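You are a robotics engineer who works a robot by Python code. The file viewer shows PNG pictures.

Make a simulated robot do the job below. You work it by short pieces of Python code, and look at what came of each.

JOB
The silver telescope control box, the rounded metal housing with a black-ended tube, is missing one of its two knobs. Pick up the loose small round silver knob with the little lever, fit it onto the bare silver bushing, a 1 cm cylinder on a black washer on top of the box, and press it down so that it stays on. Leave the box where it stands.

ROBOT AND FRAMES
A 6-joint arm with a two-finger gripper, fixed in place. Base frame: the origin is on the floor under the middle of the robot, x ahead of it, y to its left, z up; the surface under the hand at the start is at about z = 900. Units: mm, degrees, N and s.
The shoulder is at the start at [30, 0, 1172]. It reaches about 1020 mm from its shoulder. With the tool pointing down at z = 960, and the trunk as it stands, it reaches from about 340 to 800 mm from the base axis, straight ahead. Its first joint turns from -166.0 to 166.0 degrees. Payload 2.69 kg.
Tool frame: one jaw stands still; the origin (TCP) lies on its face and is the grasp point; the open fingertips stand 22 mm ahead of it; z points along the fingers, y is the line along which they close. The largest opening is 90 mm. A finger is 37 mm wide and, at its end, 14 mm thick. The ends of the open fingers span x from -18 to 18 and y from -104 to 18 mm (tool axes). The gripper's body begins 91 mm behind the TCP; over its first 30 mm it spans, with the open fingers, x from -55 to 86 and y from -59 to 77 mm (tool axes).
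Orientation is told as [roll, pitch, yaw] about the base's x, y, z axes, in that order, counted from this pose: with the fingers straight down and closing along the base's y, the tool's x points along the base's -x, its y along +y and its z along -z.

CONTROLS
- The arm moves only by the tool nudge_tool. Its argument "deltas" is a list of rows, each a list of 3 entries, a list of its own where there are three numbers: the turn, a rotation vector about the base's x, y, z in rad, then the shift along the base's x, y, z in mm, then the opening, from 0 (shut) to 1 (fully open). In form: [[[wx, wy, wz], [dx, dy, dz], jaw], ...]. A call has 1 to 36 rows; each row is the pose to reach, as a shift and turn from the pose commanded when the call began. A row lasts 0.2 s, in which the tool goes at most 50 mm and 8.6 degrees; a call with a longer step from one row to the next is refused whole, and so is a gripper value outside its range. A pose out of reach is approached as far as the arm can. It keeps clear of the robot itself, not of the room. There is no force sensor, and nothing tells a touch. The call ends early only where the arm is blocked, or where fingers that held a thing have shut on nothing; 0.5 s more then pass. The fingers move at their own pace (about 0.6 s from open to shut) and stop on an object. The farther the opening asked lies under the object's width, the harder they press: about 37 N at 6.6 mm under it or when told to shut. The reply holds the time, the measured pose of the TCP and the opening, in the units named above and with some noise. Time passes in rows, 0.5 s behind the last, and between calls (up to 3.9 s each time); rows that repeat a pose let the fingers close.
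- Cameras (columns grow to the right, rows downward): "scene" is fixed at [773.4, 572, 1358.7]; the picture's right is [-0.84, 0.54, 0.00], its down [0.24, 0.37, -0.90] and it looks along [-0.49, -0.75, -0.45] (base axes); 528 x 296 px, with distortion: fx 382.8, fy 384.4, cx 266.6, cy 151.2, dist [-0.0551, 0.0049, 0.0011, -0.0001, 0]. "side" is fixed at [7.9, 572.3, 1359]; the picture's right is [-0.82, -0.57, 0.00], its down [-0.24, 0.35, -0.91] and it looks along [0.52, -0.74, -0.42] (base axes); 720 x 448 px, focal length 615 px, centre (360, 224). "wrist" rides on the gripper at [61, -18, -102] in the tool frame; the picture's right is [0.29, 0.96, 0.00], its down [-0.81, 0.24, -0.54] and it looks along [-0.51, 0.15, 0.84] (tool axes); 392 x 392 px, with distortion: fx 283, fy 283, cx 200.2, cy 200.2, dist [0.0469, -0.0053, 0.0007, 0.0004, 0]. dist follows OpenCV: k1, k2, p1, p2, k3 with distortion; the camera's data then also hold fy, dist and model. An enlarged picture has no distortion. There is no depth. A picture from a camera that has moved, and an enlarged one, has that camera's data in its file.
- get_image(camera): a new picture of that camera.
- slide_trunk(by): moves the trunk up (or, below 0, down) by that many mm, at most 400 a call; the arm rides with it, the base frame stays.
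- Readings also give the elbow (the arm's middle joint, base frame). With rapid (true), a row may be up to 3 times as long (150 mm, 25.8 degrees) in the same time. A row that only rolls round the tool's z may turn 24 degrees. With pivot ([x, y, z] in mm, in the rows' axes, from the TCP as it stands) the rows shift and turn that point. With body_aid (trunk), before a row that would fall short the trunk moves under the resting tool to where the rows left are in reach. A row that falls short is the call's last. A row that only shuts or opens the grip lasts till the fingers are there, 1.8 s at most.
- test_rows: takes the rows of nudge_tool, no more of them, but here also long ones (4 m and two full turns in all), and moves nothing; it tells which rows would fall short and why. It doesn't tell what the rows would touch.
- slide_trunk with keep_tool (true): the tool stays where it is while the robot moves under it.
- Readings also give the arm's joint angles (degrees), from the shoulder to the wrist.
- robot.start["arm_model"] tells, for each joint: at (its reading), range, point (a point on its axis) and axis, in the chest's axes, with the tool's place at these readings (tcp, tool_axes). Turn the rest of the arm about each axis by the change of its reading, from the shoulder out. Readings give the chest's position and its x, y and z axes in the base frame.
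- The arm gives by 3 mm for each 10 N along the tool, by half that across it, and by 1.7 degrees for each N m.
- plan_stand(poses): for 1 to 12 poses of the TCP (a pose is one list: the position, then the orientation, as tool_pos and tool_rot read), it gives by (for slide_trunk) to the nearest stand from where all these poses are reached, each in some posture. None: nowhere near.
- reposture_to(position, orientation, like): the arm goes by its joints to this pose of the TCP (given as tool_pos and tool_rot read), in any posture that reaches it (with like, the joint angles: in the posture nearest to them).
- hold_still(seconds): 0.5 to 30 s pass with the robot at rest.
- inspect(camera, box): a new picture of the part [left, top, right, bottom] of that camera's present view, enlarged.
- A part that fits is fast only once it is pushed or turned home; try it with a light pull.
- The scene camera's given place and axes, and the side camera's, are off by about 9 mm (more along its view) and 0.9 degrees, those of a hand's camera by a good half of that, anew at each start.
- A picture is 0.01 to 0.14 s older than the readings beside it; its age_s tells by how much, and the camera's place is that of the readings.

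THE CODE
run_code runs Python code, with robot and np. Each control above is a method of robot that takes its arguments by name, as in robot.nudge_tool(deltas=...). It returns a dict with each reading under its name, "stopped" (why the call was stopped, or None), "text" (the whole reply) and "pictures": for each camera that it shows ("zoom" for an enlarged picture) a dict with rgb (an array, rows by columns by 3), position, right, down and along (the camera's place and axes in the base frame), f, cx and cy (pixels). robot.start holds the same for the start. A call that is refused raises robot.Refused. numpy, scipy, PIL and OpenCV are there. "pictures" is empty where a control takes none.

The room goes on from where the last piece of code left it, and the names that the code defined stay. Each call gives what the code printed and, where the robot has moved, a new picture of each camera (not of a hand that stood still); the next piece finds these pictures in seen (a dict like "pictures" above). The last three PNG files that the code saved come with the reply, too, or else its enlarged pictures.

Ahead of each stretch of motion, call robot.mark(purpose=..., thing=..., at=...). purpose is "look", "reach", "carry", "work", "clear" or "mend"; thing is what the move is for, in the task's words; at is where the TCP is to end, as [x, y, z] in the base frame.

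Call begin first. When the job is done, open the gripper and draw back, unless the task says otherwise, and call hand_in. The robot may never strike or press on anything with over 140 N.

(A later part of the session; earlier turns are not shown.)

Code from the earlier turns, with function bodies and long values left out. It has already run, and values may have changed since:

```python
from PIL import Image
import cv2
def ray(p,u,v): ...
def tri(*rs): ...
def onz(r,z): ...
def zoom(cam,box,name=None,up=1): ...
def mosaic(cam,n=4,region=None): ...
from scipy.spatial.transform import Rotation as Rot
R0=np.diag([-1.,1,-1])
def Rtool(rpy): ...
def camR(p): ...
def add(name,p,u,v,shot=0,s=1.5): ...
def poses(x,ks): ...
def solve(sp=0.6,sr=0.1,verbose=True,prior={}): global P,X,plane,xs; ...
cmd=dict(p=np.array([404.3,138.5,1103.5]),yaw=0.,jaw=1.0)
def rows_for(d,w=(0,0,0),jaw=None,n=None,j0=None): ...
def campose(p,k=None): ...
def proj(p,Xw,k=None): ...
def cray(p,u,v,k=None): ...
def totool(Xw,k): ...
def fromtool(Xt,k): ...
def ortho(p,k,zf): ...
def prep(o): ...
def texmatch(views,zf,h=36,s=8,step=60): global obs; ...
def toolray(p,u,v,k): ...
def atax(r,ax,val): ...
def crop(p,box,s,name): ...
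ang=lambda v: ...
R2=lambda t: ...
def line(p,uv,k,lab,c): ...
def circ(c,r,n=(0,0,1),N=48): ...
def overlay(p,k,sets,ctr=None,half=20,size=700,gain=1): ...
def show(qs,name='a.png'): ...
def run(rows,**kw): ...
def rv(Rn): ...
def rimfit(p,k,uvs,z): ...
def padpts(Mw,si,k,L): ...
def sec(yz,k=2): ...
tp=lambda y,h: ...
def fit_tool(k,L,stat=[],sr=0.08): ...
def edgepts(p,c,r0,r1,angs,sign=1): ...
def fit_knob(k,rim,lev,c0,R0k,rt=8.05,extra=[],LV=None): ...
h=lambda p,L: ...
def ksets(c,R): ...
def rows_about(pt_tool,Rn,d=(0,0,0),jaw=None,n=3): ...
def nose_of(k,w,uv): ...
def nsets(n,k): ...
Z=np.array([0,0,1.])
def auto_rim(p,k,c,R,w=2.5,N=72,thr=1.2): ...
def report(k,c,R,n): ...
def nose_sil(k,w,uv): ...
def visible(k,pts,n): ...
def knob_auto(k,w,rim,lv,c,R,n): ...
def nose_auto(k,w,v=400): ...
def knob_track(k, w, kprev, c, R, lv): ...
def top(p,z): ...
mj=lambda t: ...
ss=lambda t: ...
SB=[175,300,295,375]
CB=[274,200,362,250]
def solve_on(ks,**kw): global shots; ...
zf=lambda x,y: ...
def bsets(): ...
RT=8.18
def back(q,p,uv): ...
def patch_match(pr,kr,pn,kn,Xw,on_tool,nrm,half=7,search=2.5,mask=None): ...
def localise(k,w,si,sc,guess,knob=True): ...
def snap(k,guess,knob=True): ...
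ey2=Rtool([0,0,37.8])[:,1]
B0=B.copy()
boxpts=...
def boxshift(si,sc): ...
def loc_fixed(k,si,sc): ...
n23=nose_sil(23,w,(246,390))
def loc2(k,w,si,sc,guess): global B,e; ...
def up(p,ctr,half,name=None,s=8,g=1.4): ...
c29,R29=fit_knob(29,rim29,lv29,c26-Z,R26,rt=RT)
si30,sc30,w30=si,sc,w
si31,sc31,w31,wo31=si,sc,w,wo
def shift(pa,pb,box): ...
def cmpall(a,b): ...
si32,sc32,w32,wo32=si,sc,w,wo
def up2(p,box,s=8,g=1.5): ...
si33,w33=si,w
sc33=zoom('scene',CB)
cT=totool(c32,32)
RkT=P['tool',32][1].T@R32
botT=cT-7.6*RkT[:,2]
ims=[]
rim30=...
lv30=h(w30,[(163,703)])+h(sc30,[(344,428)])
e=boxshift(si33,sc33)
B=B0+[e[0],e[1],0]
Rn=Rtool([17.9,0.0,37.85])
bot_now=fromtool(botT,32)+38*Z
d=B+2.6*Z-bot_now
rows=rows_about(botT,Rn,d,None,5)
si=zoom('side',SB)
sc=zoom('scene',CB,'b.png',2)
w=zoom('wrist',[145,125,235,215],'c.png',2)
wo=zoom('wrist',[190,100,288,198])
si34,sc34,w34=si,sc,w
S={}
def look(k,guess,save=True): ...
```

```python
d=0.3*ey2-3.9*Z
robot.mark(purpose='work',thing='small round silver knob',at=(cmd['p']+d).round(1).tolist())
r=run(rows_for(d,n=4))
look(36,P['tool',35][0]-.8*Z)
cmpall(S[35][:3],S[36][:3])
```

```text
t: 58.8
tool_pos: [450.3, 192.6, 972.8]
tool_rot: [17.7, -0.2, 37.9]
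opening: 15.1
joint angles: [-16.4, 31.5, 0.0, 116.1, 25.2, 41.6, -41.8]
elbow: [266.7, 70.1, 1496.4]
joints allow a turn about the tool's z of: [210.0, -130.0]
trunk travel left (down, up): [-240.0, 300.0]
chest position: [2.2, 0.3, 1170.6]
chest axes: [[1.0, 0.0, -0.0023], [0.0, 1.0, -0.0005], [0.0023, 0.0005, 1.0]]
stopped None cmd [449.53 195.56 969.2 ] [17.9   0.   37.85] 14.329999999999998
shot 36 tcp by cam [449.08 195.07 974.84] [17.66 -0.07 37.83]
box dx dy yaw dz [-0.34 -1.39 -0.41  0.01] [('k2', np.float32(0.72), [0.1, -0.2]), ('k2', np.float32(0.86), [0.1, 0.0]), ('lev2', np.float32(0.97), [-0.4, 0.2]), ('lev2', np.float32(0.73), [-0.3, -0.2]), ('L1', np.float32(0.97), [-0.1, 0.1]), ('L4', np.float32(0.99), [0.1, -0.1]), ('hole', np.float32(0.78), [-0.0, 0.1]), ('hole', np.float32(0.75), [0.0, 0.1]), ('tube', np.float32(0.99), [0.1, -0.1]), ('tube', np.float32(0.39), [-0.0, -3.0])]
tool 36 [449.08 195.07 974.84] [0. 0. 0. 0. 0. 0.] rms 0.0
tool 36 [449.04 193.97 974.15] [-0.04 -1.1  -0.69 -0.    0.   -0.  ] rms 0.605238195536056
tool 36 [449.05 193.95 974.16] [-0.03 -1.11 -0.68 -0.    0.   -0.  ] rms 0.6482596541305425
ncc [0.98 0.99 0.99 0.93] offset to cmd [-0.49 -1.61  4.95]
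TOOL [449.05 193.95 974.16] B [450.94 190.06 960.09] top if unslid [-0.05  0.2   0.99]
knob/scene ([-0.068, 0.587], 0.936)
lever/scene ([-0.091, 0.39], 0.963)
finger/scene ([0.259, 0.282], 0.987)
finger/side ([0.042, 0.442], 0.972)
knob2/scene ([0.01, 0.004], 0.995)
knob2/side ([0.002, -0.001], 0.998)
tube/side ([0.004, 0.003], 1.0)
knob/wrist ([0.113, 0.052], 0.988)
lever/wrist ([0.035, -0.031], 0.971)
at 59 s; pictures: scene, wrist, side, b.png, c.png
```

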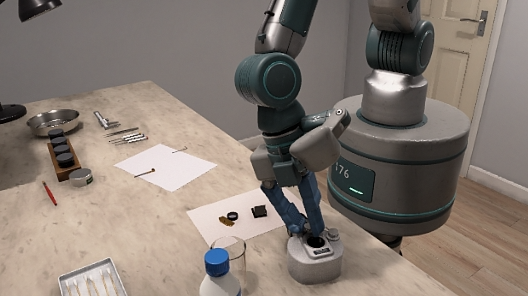

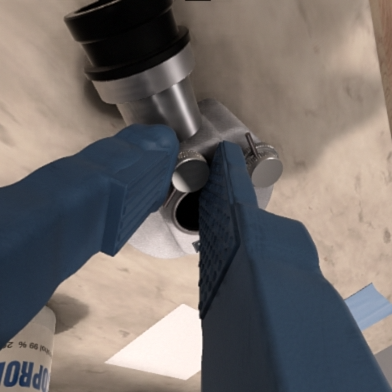

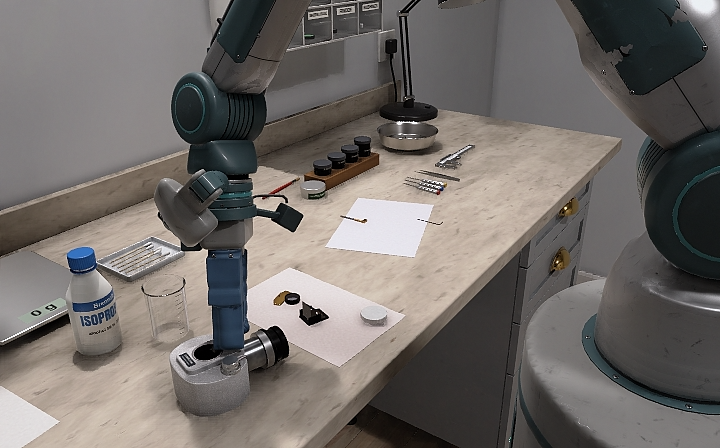

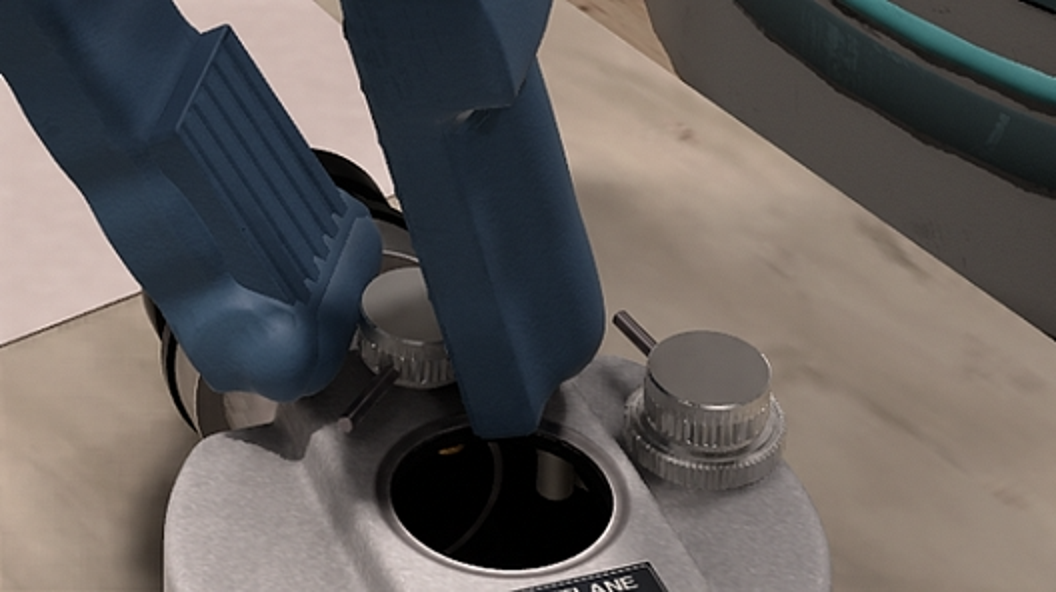

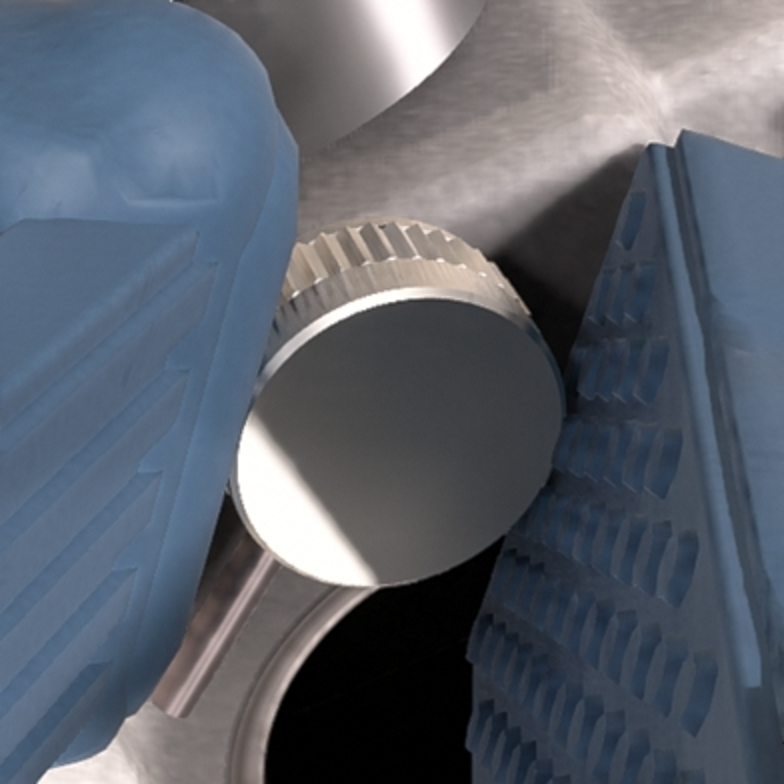

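```python
robot.mark(purpose='work',thing='small round silver knob (light check pull)',at=(cmd['p']-d).round(1).tolist())
J=cmd['jaw']
r=run([[[0,0,0],(-d*s).tolist(),J] for s in (0.25,0.62,0.88,1.0)])
look(37,P['tool',35][0]-.4*Z)
print('vs 35');cmpall(S[35][:3],S[37][:3])
print('vs 36');cmpall(S[36][:3],S[37][:3])
```

```text
t: 60.1
tool_pos: [447.3, 192.6, 974.3]
tool_rot: [17.8, -0.1, 37.9]
opening: 15.1
joint angles: [-16.4, 31.2, 0.0, 116.4, 25.3, 41.6, -41.8]
elbow: [265.4, 70.7, 1498.7]
joints allow a turn about the tool's z of: [210.0, -130.0]
trunk travel left (down, up): [-240.0, 300.0]
chest position: [3.4, 0.2, 1171.2]
chest axes: [[1.0, 0.0, -0.0029], [0.0, 1.0, -0.0008], [0.0029, 0.0008, 1.0]]
stopped None cmd [449.72 195.32 973.1 ] [17.9   0.   37.85] 14.329999999999998
shot 37 tcp by cam [449.   194.22 974.73] [17.6  -0.2  37.82]
box dx dy yaw dz [-0.93 -1.6  -0.92  0.04] [('k2', np.float32(0.73), [0.3, -0.3]), ('k2', np.float32(0.85), [-0.1, 0.1]), ('lev2', np.float32(0.94), [-0.8, 0.3]), ('lev2', np.float32(0.73), [-0.2, -0.4]), ('L1', np.float32(0.97), [-0.3, 0.1]), ('L4', np.float32(0.98), [0.2, 0.0]), ('hole', np.float32(0.77), [-0.2, 0.2]), ('hole', np.float32(0.73), [0.2, -0.0]), ('tube', np.float32(0.99), [0.2, -0.1]), ('tube', np.float32(0.37), [-0.0, -2.2])]
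tool 37 [449.   194.22 974.73] [0. 0. 0. 0. 0. 0.] rms 0.0
tool 37 [448.06 193.74 974.71] [-0.94 -0.48 -0.02 -0.    0.    0.  ] rms 0.5100935694538846
tool 37 [448.05 193.73 974.71] [-0.95 -0.49 -0.02 -0.    0.    0.  ] rms 0.537072224821702
ncc [0.99 0.99 0.99 0.94] offset to cmd [-1.67 -1.59  1.61]
TOOL [448.05 193.73 974.71] B [450.35 189.85 960.09] top if unslid [-0.43  0.2   1.55]
vs 35
knob/scene ([0.458, -0.605], 0.935)
lever/scene ([0.312, -0.885], 0.969)
finger/scene ([0.511, -0.172], 0.993)
finger/side ([0.727, 0.274], 0.982)
knob2/scene ([0.227, -0.131], 0.969)
knob2/side ([0.153, 0.171], 0.971)
tube/side ([0.735, 0.309], 0.999)
knob/wrist ([0.103, 0.106], 0.981)
lever/wrist ([-0.317, 0.286], 0.979)
vs 36
knob/scene ([0.488, -1.264], 0.926)
lever/scene ([0.431, -1.312], 0.936)
finger/scene ([0.276, -0.471], 0.977)
finger/side ([0.708, -0.166], 0.987)
knob2/scene ([0.209, -0.132], 0.967)
knob2/side ([0.151, 0.171], 0.972)
tube/side ([0.733, 0.305], 0.999)
knob/wrist ([-0.013, 0.049], 0.99)
lever/wrist ([-0.509, 0.561], 0.966)
at 60 s; pictures: scene, wrist, side, b.png, c.png
```

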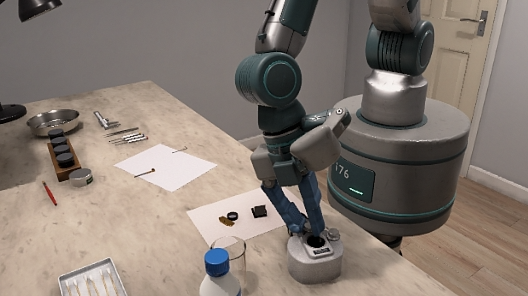

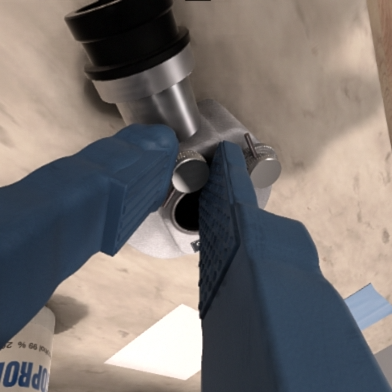

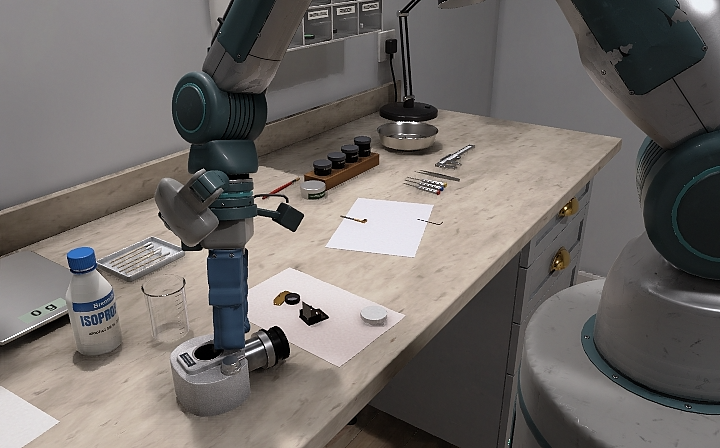

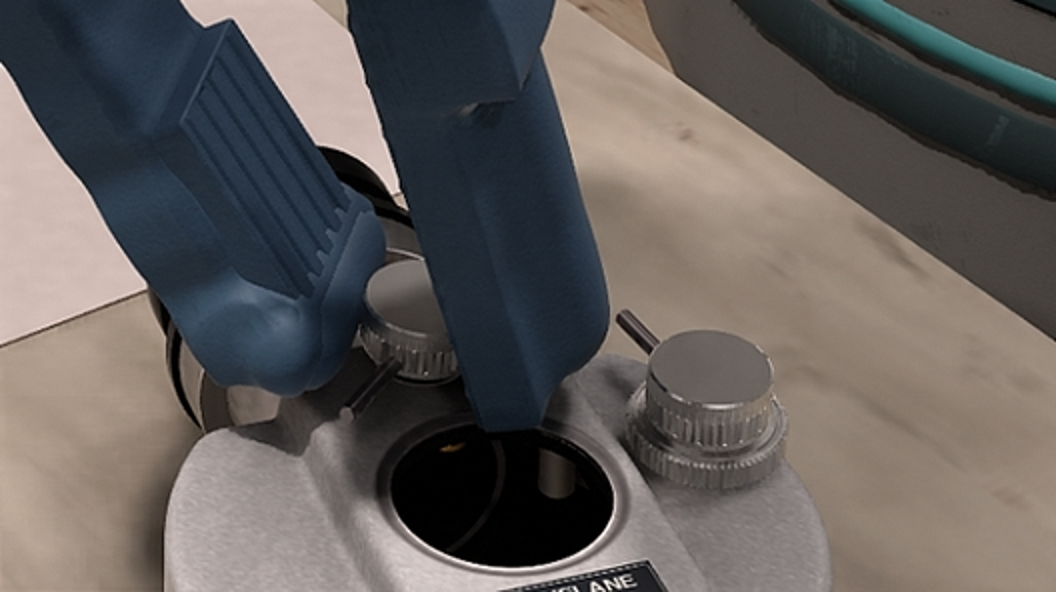

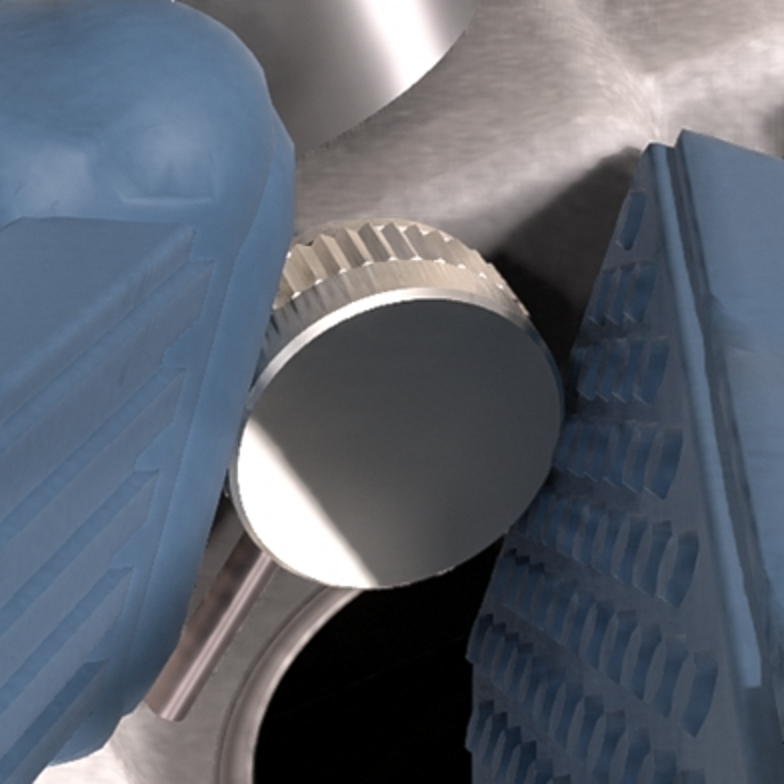

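```python
K={}
for k,lw,ls in [(35,(172,712),(344,421)),(36,(172,711),(344,424)),(37,(163,715),(347,414))]:
    si,sc,w,wo=S[k]
    K[k]=knob_auto(k,w,None,h(w,[lw])+h(sc,[ls]),fromtool(cT,k),P['tool',k][1]@RkT,n23)
    K[k]=knob_auto(k,w,None,h(w,[lw])+h(sc,[ls]),*K[k],n23)
Image.fromarray(np.hstack([up2(S[k][1],(240,240,480,470),5) for k in (35,36,37)])).save('a.png')
Image.fromarray(np.hstack([up2(S[k][2],(120,180,620,760),2.5,1.2) for k in (35,36,37)])).save('b.png')
```

```text
knob [450.89 190.42 961.86] rpy [-1.18  0.05 24.08] sd [0.02 0.08 0.12 0.15 0.17 0.31] rms 0.8814328914407576 in tool [ 0.82 -7.81 11.24]
nose in knob [  4.42 -14.51  -2.07] axis in tool [-0.01  0.32 -0.95]
A [ 0.84  0.24 13.97] B [  0.8  -15.86   8.52] tilt in tool [-0.34 18.69]
knob [450.9  190.43 961.85] rpy [-1.18  0.04 24.06] sd [0.02 0.08 0.12 0.15 0.17 0.31] rms 0.8596404201162497 in tool [ 0.81 -7.81 11.26]
nose in knob [  4.42 -14.52  -2.06] axis in tool [-0.01  0.32 -0.95]
A [ 0.83  0.24 13.98] B [  0.8  -15.86   8.54] tilt in tool [-0.33 18.69]
knob [450.84 190.4  961.04] rpy [-1.82 -0.33 23.81] sd [0.02 0.08 0.11 0.15 0.16 0.31] rms 0.8396610262199983 in tool [ 0.78 -7.7  11.32]
nose in knob [  4.46 -14.6   -2.26] axis in tool [-0.    0.33 -0.94]
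A [ 0.79  0.32 14.15] B [  0.77 -15.71   8.48] tilt in tool [-0.19 19.5 ]
knob [450.84 190.42 961.  ] rpy [-1.75 -0.32 23.77] sd [0.02 0.08 0.11 0.15 0.16 0.31] rms 0.8397327793610838 in tool [ 0.76 -7.69 11.35]
nose in knob [  4.45 -14.62  -2.2 ] axis in tool [-0.    0.33 -0.94]
A [ 0.77  0.33 14.18] B [  0.75 -15.71   8.53] tilt in tool [-0.19 19.43]
knob [449.88 190.12 961.75] rpy [-2.7  -1.   22.83] sd [0.02 0.08 0.11 0.15 0.16 0.31] rms 0.5977529797459771 in tool [ 0.81 -7.71 11.15]
nose in knob [  4.7  -14.41  -2.67] axis in tool [ 0.    0.35 -0.94]
A [ 0.81  0.26 14.12] B [  0.82 -15.67   8.18] tilt in tool [ 0.07 20.47]
knob [449.89 190.16 961.69] rpy [-2.62 -1.13 22.75] sd [0.02 0.08 0.11 0.15 0.15 0.31] rms 0.5770820925786089 in tool [ 0.78 -7.7  11.21]
nose in knob [  4.69 -14.44  -2.61] axis in tool [ 0.    0.35 -0.94]
A [ 0.77  0.26 14.18] B [  0.79 -15.67   8.24] tilt in tool [ 0.21 20.43]
at 60 s; pictures: a.png, b.png
```

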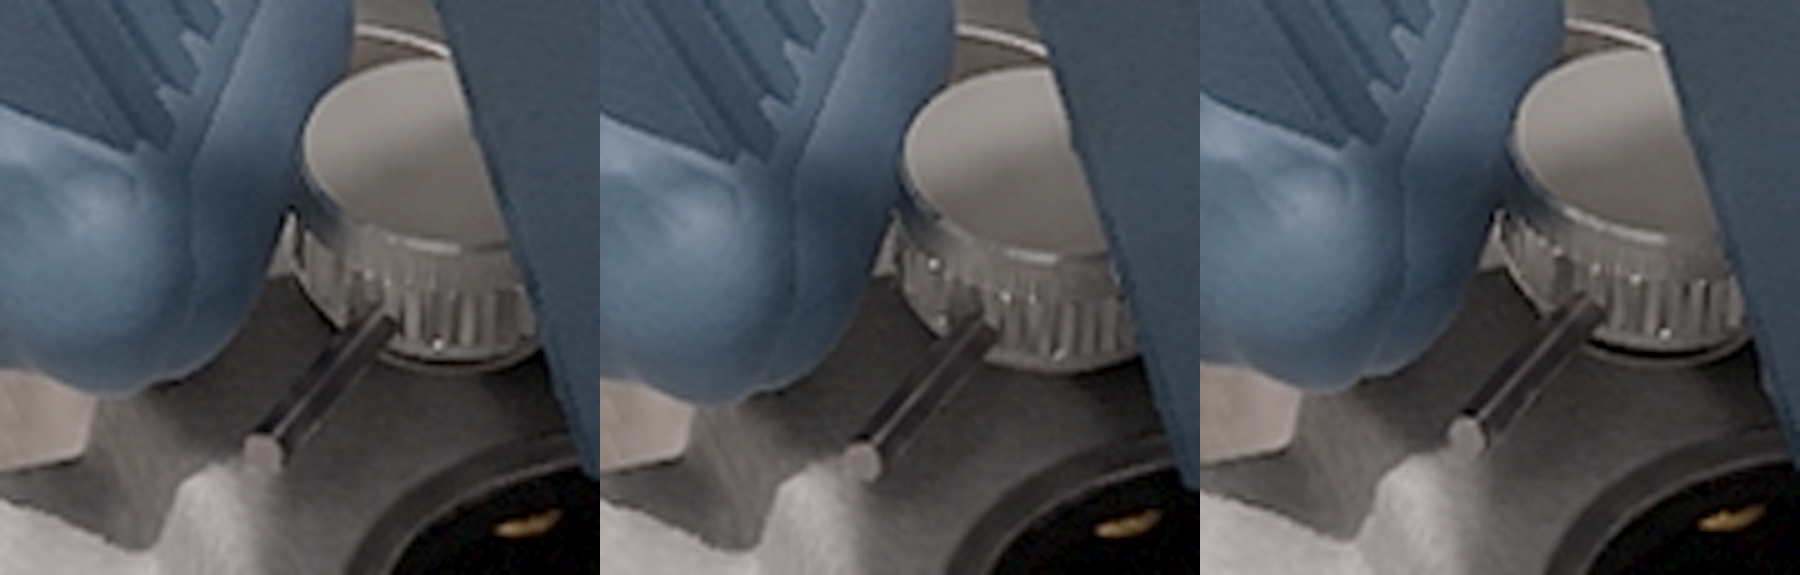

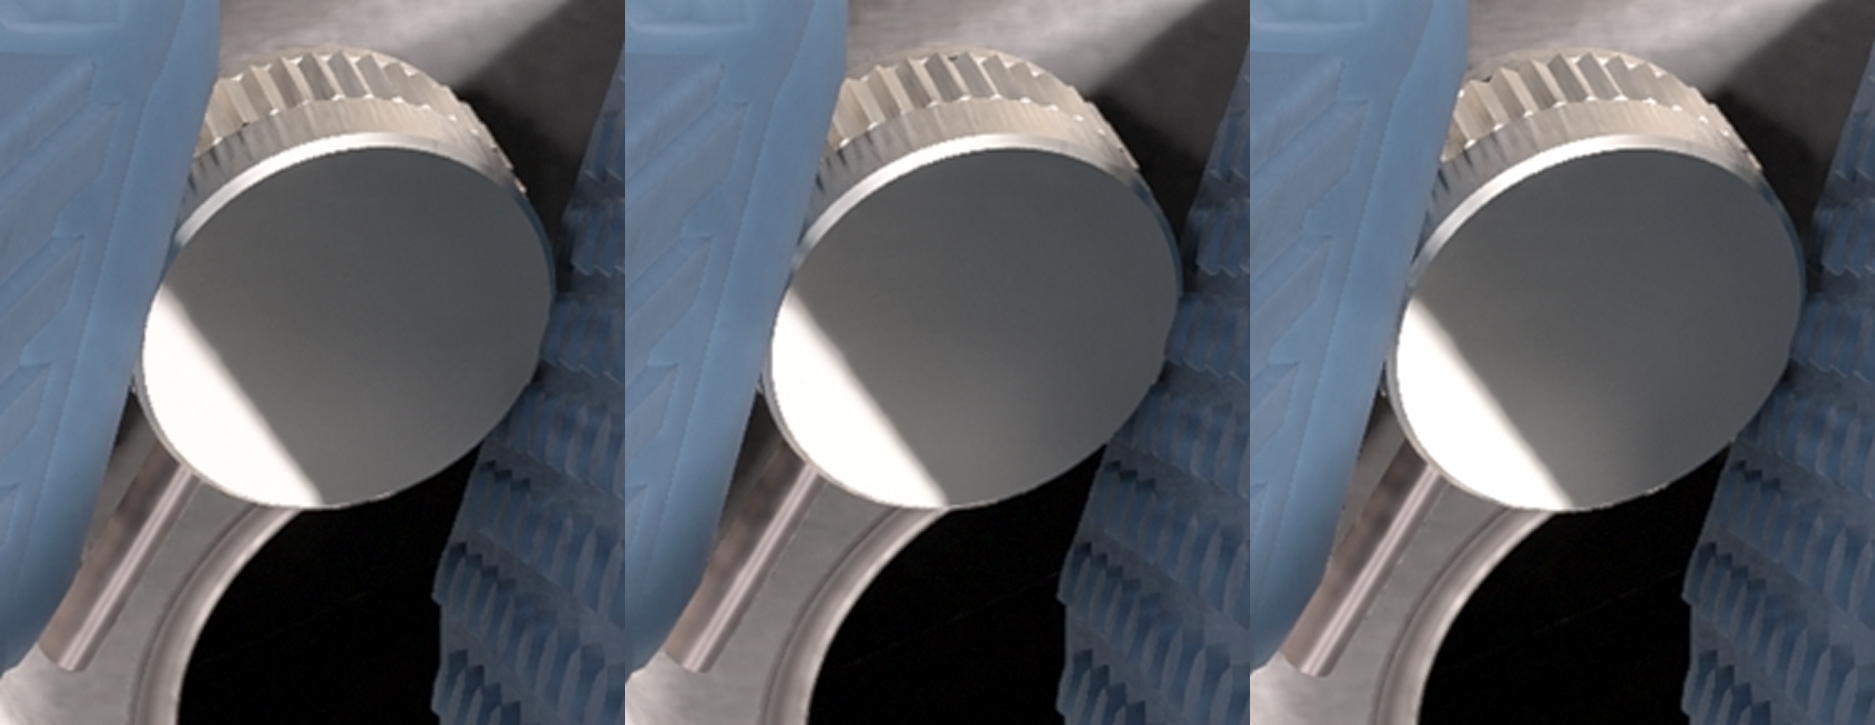

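```python
Rn=Rtool([16.4,0.0,37.85])
t,Q=P['tool',37];t=cmd['p']+[-.75,-1.5,1.8]
Qn=Rot.from_rotvec(rv(Rn)).as_matrix()@Q
tipT=np.array([0,-.3,22.])
tip0=t+Q@tipT
goal=np.array([B[0],B[1],964.6])-0.3*ey2
d=goal-tip0
wv=rv(Rn);a=cmd['R']@tipT;J=17.4/90
rows=[[[0,0,0],[0,0,0.9],cmd['jaw']],[[0,0,0],[0,0,0.9],18.2/90]];J=18.2/90
for sz,sl,sw in [(0.3,0,0.05),(0.7,0,0.25),(1.0,0.12,0.55),(1.08,0.5,0.8),(1.04,0.87,0.95),(1,1,1)]:
    w_=wv*sw;dd=np.array([d[0]*sl,d[1]*sl,d[2]*sz])+a-Rot.from_rotvec(w_).apply(a)
    rows.append([w_.tolist(),dd.tolist(),J])
for q in rows:
    Qq=Rot.from_rotvec(q[0]).as_matrix()@Q;tq=t+q[1]
    n_=tq+Qq@[0,-25,9]-B;f_=tq+Qq@[0,-.3,22]-B
    print(np.round(q[1],2),'nose c',round(n_@ey2,2),round(n_[2],2),'tip',round(f_@ey2,2),round(f_[2],2))
robot.mark(purpose='mend',thing='top of the small round silver knob',at=(cmd['p']+rows[-1][1]).round(1).tolist())
r=run(rows)
def look(k,guess,wb=[190,100,288,198]):
    si=zoom('side',SB,'a.png',2); sc=zoom('scene',CB,'b.png',2); w=zoom('wrist',[145,125,235,215],'c.png',2); wo=zoom('wrist',wb)
    S[k]=(si,sc,w,wo);loc2(k,wo,si,sc,guess)
    print('TOOL',P['tool',k][0],'B',B,'tip',fromtool([0,-.3,22],k)-B)
look(38,cmd['p']+[-.8,-1.4,1.8],[200,100,298,198])
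```

```text
[0.  0.  0.9] nose c -17.12 -0.43 tip 10.35 -5.35
[0.  0.  0.9] nose c -17.12 -0.43 tip 10.35 -5.35
[-0.02  0.02  3.24] nose c -17.12 1.93 tip 10.35 -3.03
[-0.08  0.11  7.57] nose c -17.09 6.38 tip 10.35 1.28
[ 0.46 -0.87 10.85] nose c -18.33 9.82 tip 9.07 4.51
[ 2.43 -4.29 11.75] nose c -22.34 10.86 tip 5.02 5.37
[ 4.39 -7.66 11.34] nose c -26.26 10.54 tip 1.08 4.94
[ 5.07 -8.85 10.92] nose c -27.64 10.15 tip -0.3 4.51
t: 62.2
tool_pos: [454.8, 185.6, 984.8]
tool_rot: [16.3, 0.2, 37.8]
opening: 18.4
joint angles: [-15.9, 30.0, 0.0, 115.7, 22.4, 42.7, -39.6]
elbow: [258.5, 63.7, 1501.6]
joints allow a turn about the tool's z of: [210.0, -130.0]
trunk travel left (down, up): [-240.0, 300.0]
chest position: [3.3, 0.1, 1171.2]
chest axes: [[1.0, 0.0, -0.0028], [0.0, 1.0, -0.0007], [0.0028, 0.0007, 1.0]]
stopped None cmd [454.79 186.48 984.02] [16.4   0.   37.85] 18.2
shot 38 tcp by cam [453.74 183.9  985.22] [16.26  0.19 37.73]
box dx dy yaw dz [-0.67 -1.72 -0.69  0.03] [('k2', np.float32(0.88), [0.2, -0.3]), ('k2', np.float32(0.86), [-0.1, -0.1]), ('lev2', np.float32(0.95), [-0.5, 0.2]), ('lev2', np.float32(0.98), [0.1, -0.0]), ('L1', np.float32(0.97), [-0.3, 0.2]), ('L4', np.float32(0.98), [0.2, 0.1]), ('hole', np.float32(0.82), [0.0, 0.2]), ('hole', np.float32(0.83), [0.0, 0.0]), ('tube', np.float32(0.99), [0.1, -0.1]), ('tube', np.float32(0.38), [-0.1, -1.4])]
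tool 38 [453.74 183.9  985.22] [0. 0. 0. 0. 0. 0.] rms 0.0
tool 38 [453.89 184.66 986.01] [ 0.15  0.76  0.79 -0.    0.    0.  ] rms 0.49481116784705304
tool 38 [453.89 184.66 986.01] [ 0.14  0.76  0.79 -0.    0.    0.  ] rms 0.4951867031397539
ncc [0.99 1.   1.   0.9 ] offset to cmd [-0.9  -1.81  1.99]
TOOL [453.89 184.66 986.01] B [450.62 189.72 960.09] tip [-0.38 -0.46  4.71]
at 62 s; pictures: scene, wrist, side, a.png, b.png, c.png
```

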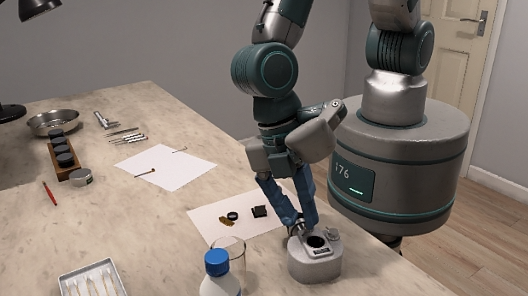

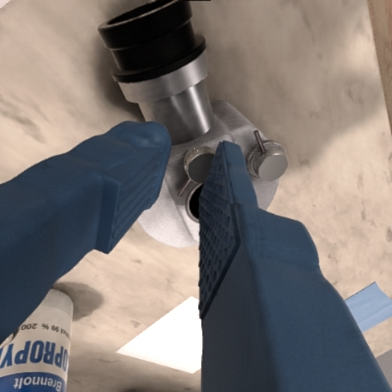

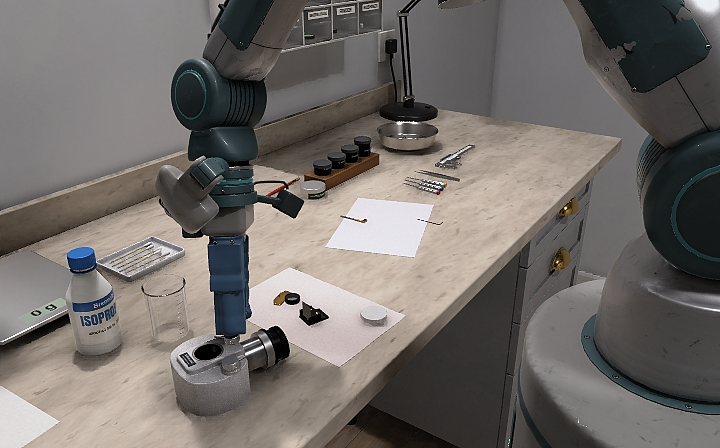

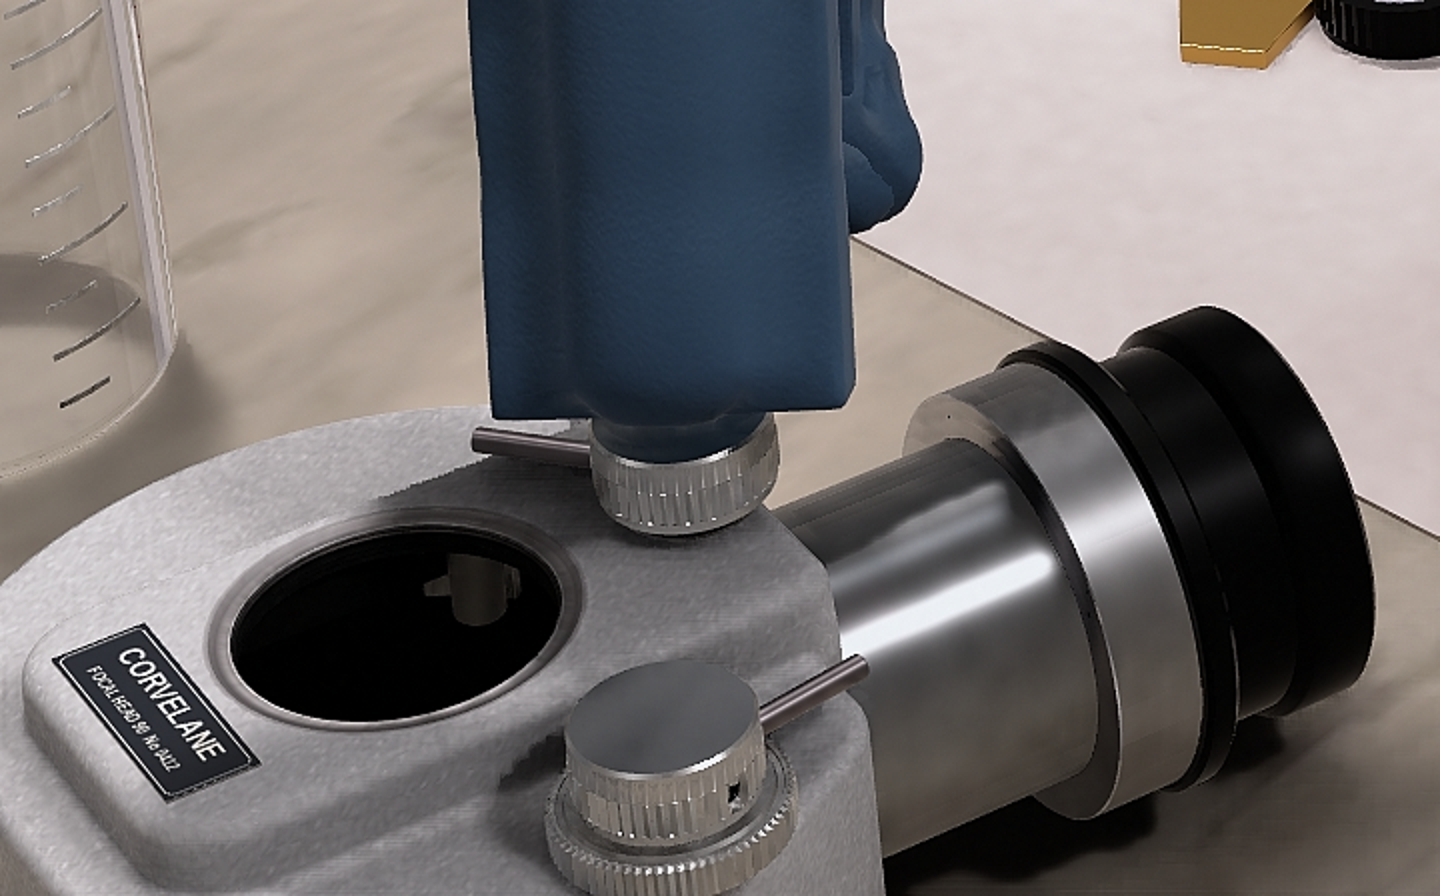

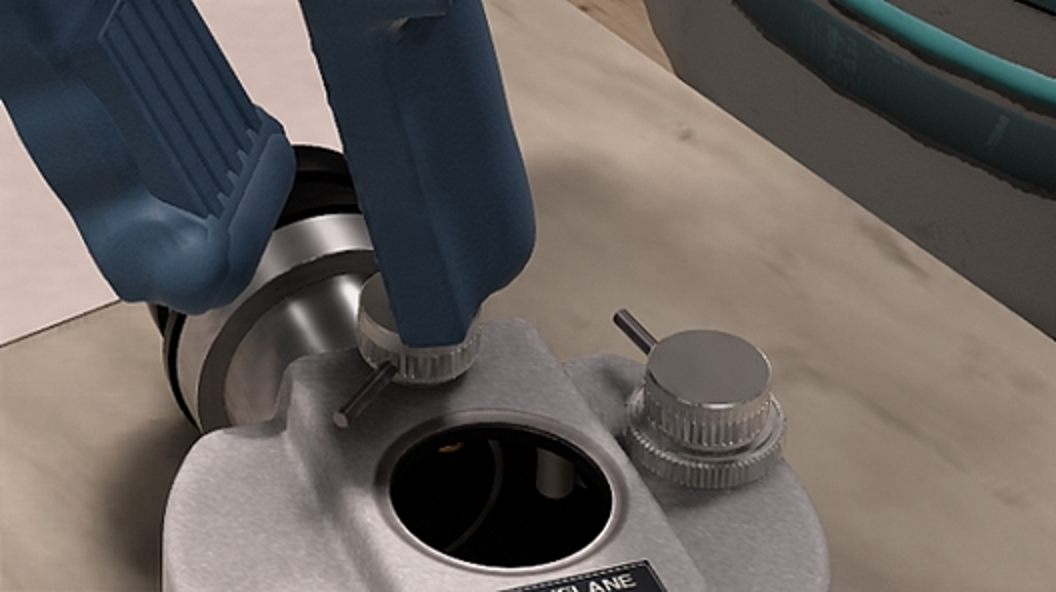

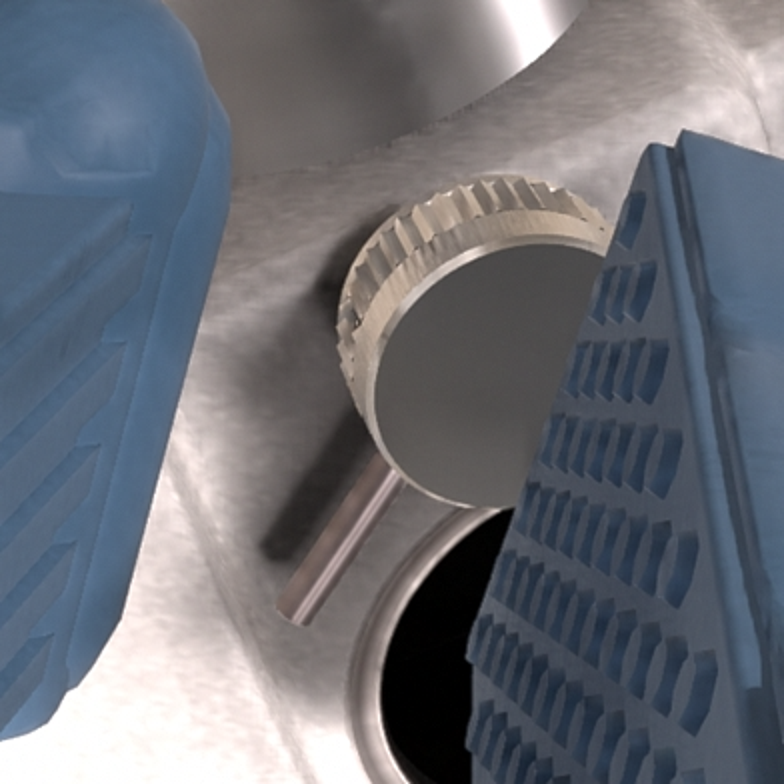

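```python
si,sc,w,wo=S[38]
rim=h(w,[(600,254),(560,244),(500,248),(450,270),(405,313),(378,365),(376,420),(398,467),(440,498),(495,510)])+h(si,[(614,453),(654,463),(694,461),(734,448)])
lv=h(w,[(291,619)])+h(si,[(476,439)])+h(sc,[(341,420)])
K[38]=fit_knob(38,rim,lv,B+Z,R29,rt=RT);print(K[38][0]-B)
print({k:np.round(v[0]-B0,1).tolist() for k,v in boxpts.items()})
a=zoom('side',[160,290,320,425],'a.png',2);b=zoom('scene',[270,200,370,295],'b.png',3)
Image.fromarray(np.hstack([cv2.resize(globals()[n]['rgb'],(600,600)) for n in ('wk6','wk7','wk8')])).save('c.png')
```

```text
knob [450.55 189.94 961.2 ] rpy [ 1.28 -0.07 20.68] sd [0.02 0.05 0.04 0.51 0.27 0.39] rms 0.72079511760434 in tool [-0.68 -0.98 25.56]
[-0.06  0.22  1.1 ]
{'k2': [-27.5, 29.3, -3.8], 'lev2': [-30.5, 8.1, -9.8], 'L1': [1.5, 51.1, -7.9], 'L4': [26.5, 43.0, -8.3], 'hole': [7.5, 23.6, -8.1]}
at 62 s; pictures: a.png, b.png, c.png
```

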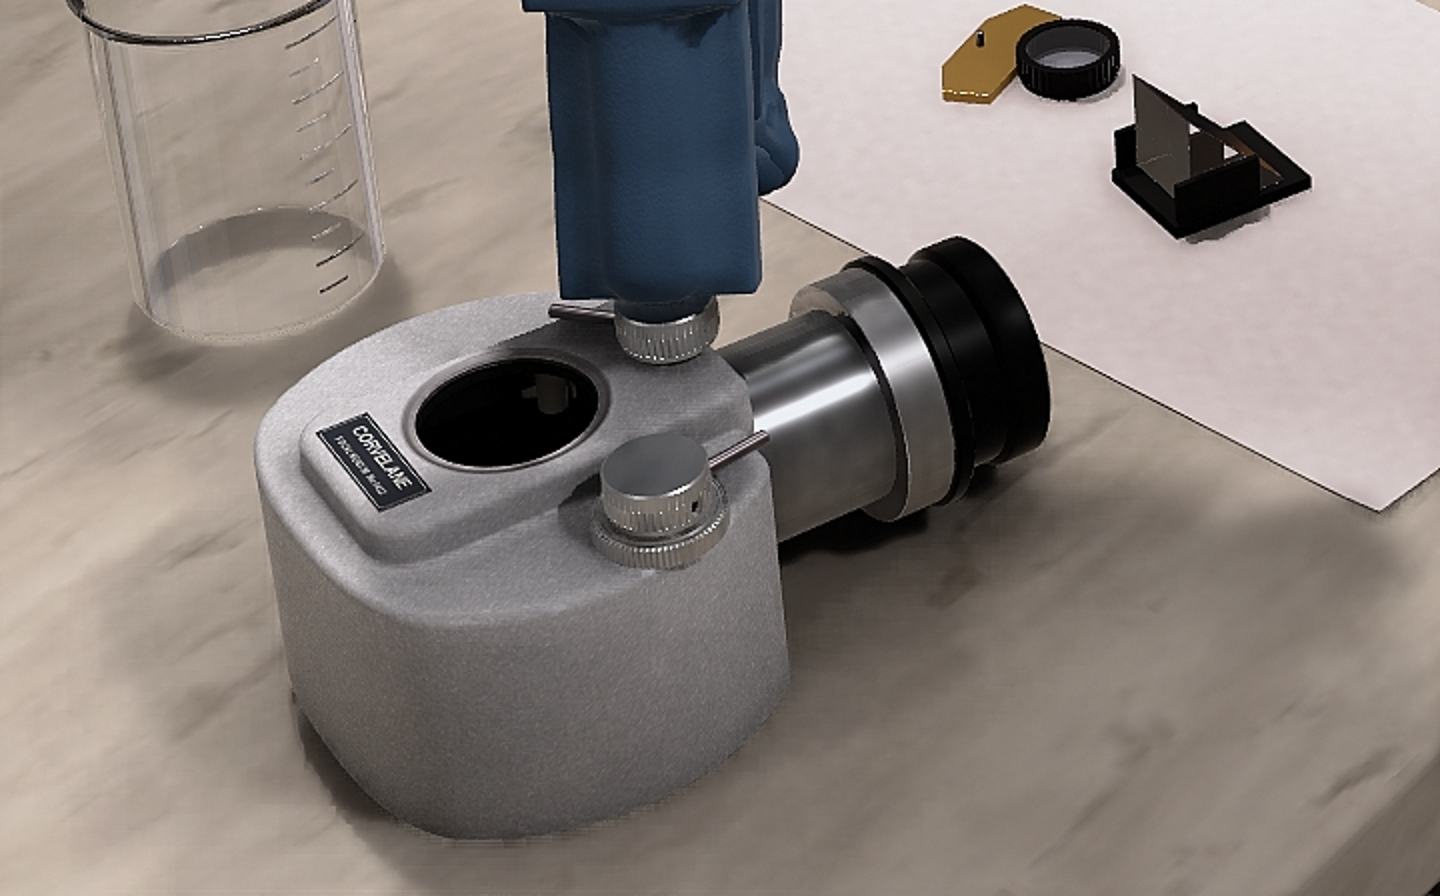

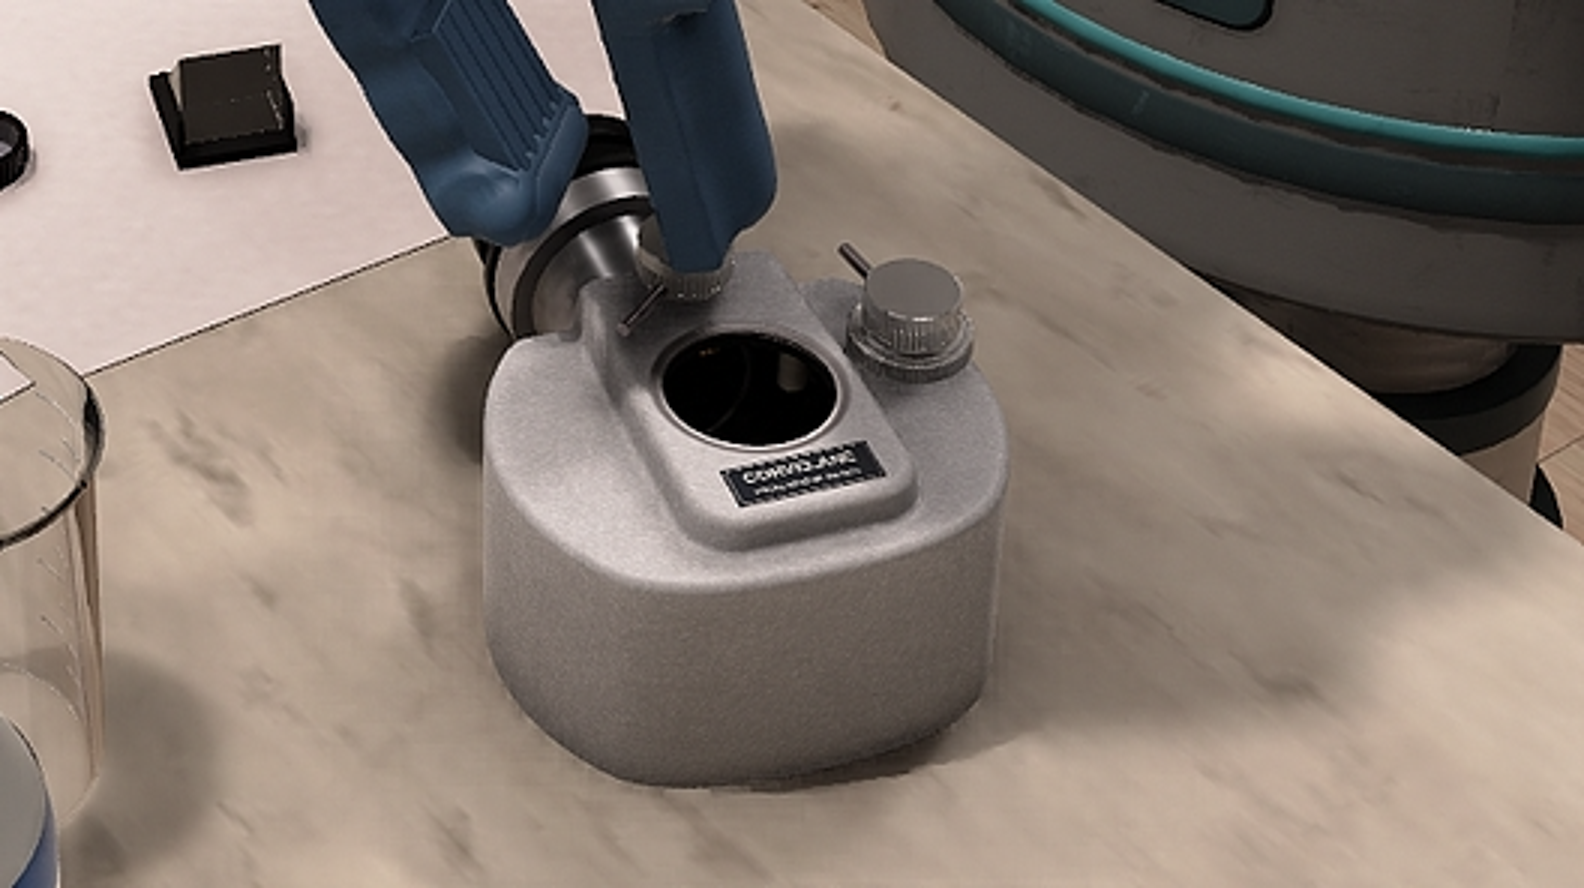

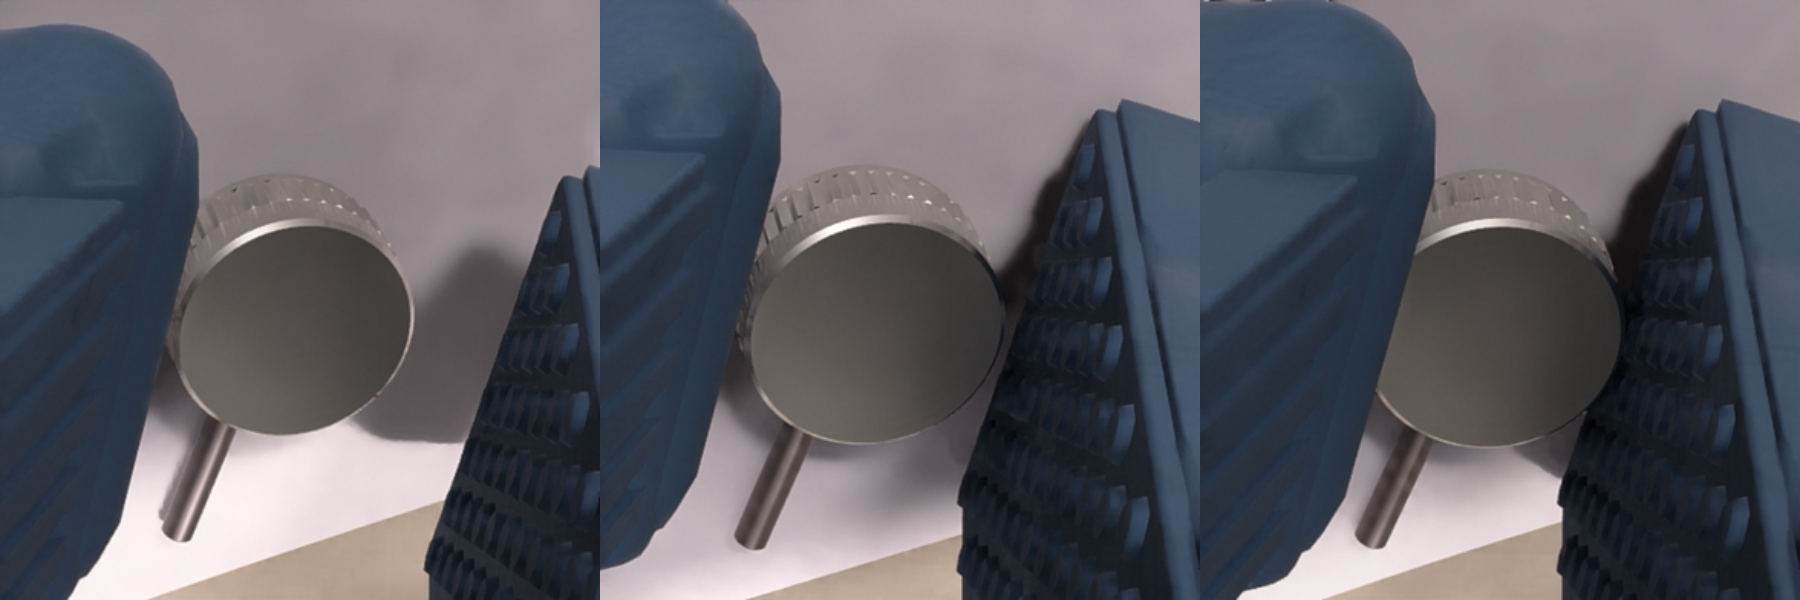

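```python
J=cmd['jaw'];rows=[]
lat=lambda dz:np.array([0.2,0.6,0])*min(1,dz/3)+np.array([-.095,.1,0])*max(0,dz-3.3)*0.92
for dz in (1.3,3.2,6.5,10.5,14.5,18,20.3,21):
    rows.append([[0,0,0],(lat(dz)-Z*dz).tolist(),J])
robot.mark(purpose='work',thing='small round silver knob',at=(cmd['p']+rows[-1][1]).round(1).tolist())
r=run(rows)
look(39,P['tool',38][0]+[.2,.6,-4.6],[200,100,298,198])
```

```text
t: 63.9
tool_pos: [453.4, 185.4, 981.6]
tool_rot: [16.8, -0.1, 37.9]
opening: 18.4
joint angles: [-15.8, 31.1, 0.0, 115.2, 23.3, 42.5, -40.6]
elbow: [263.4, 67.2, 1497.6]
joints allow a turn about the tool's z of: [210.0, -130.0]
trunk travel left (down, up): [-240.0, 300.0]
chest position: [-0.5, -1.0, 1170.2]
chest axes: [[1.0, 0.0, 0.0005], [0.0, 1.0, 0.0007], [-0.0005, -0.0007, 1.0]]
stopped None cmd [453.44 188.71 963.02] [16.4   0.   37.85] 18.2
shot 39 tcp by cam [453.85 185.75 981.01] [16.67 -0.05 37.97]
box dx dy yaw dz [-0.66 -1.76 -0.69  0.02] [('k2', np.float32(0.87), [0.3, -0.3]), ('k2', np.float32(0.87), [0.0, 0.1]), ('lev2', np.float32(0.95), [-0.6, 0.1]), ('lev2', np.float32(0.99), [-0.0, -0.3]), ('L1', np.float32(0.97), [-0.2, 0.1]), ('L4', np.float32(0.97), [0.1, 0.0]), ('hole', np.float32(0.85), [-0.1, 0.2]), ('hole', np.float32(0.78), [-0.1, 0.0]), ('tube', np.float32(0.99), [0.2, -0.1]), ('tube', np.float32(0.26), [-5.9, -14.4])]
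tool 39 [453.85 185.75 981.01] [0. 0. 0. 0. 0. 0.] rms 0.0
tool 39 [453.49 185.63 981.79] [-0.36 -0.12  0.78 -0.    0.01  0.  ] rms 0.4003469993256638
tool 39 [453.48 185.63 981.78] [-0.37 -0.12  0.77 -0.    0.01  0.  ] rms 0.42492726232002476
ncc [0.99 1.   1.   0.88] offset to cmd [ 0.03 -3.08 18.75]
TOOL [453.48 185.63 981.78] B [450.62 189.69 960.09] tip [-0.83  0.7   0.52]
at 64 s; pictures: scene, wrist, side, a.png, b.png, c.png
```

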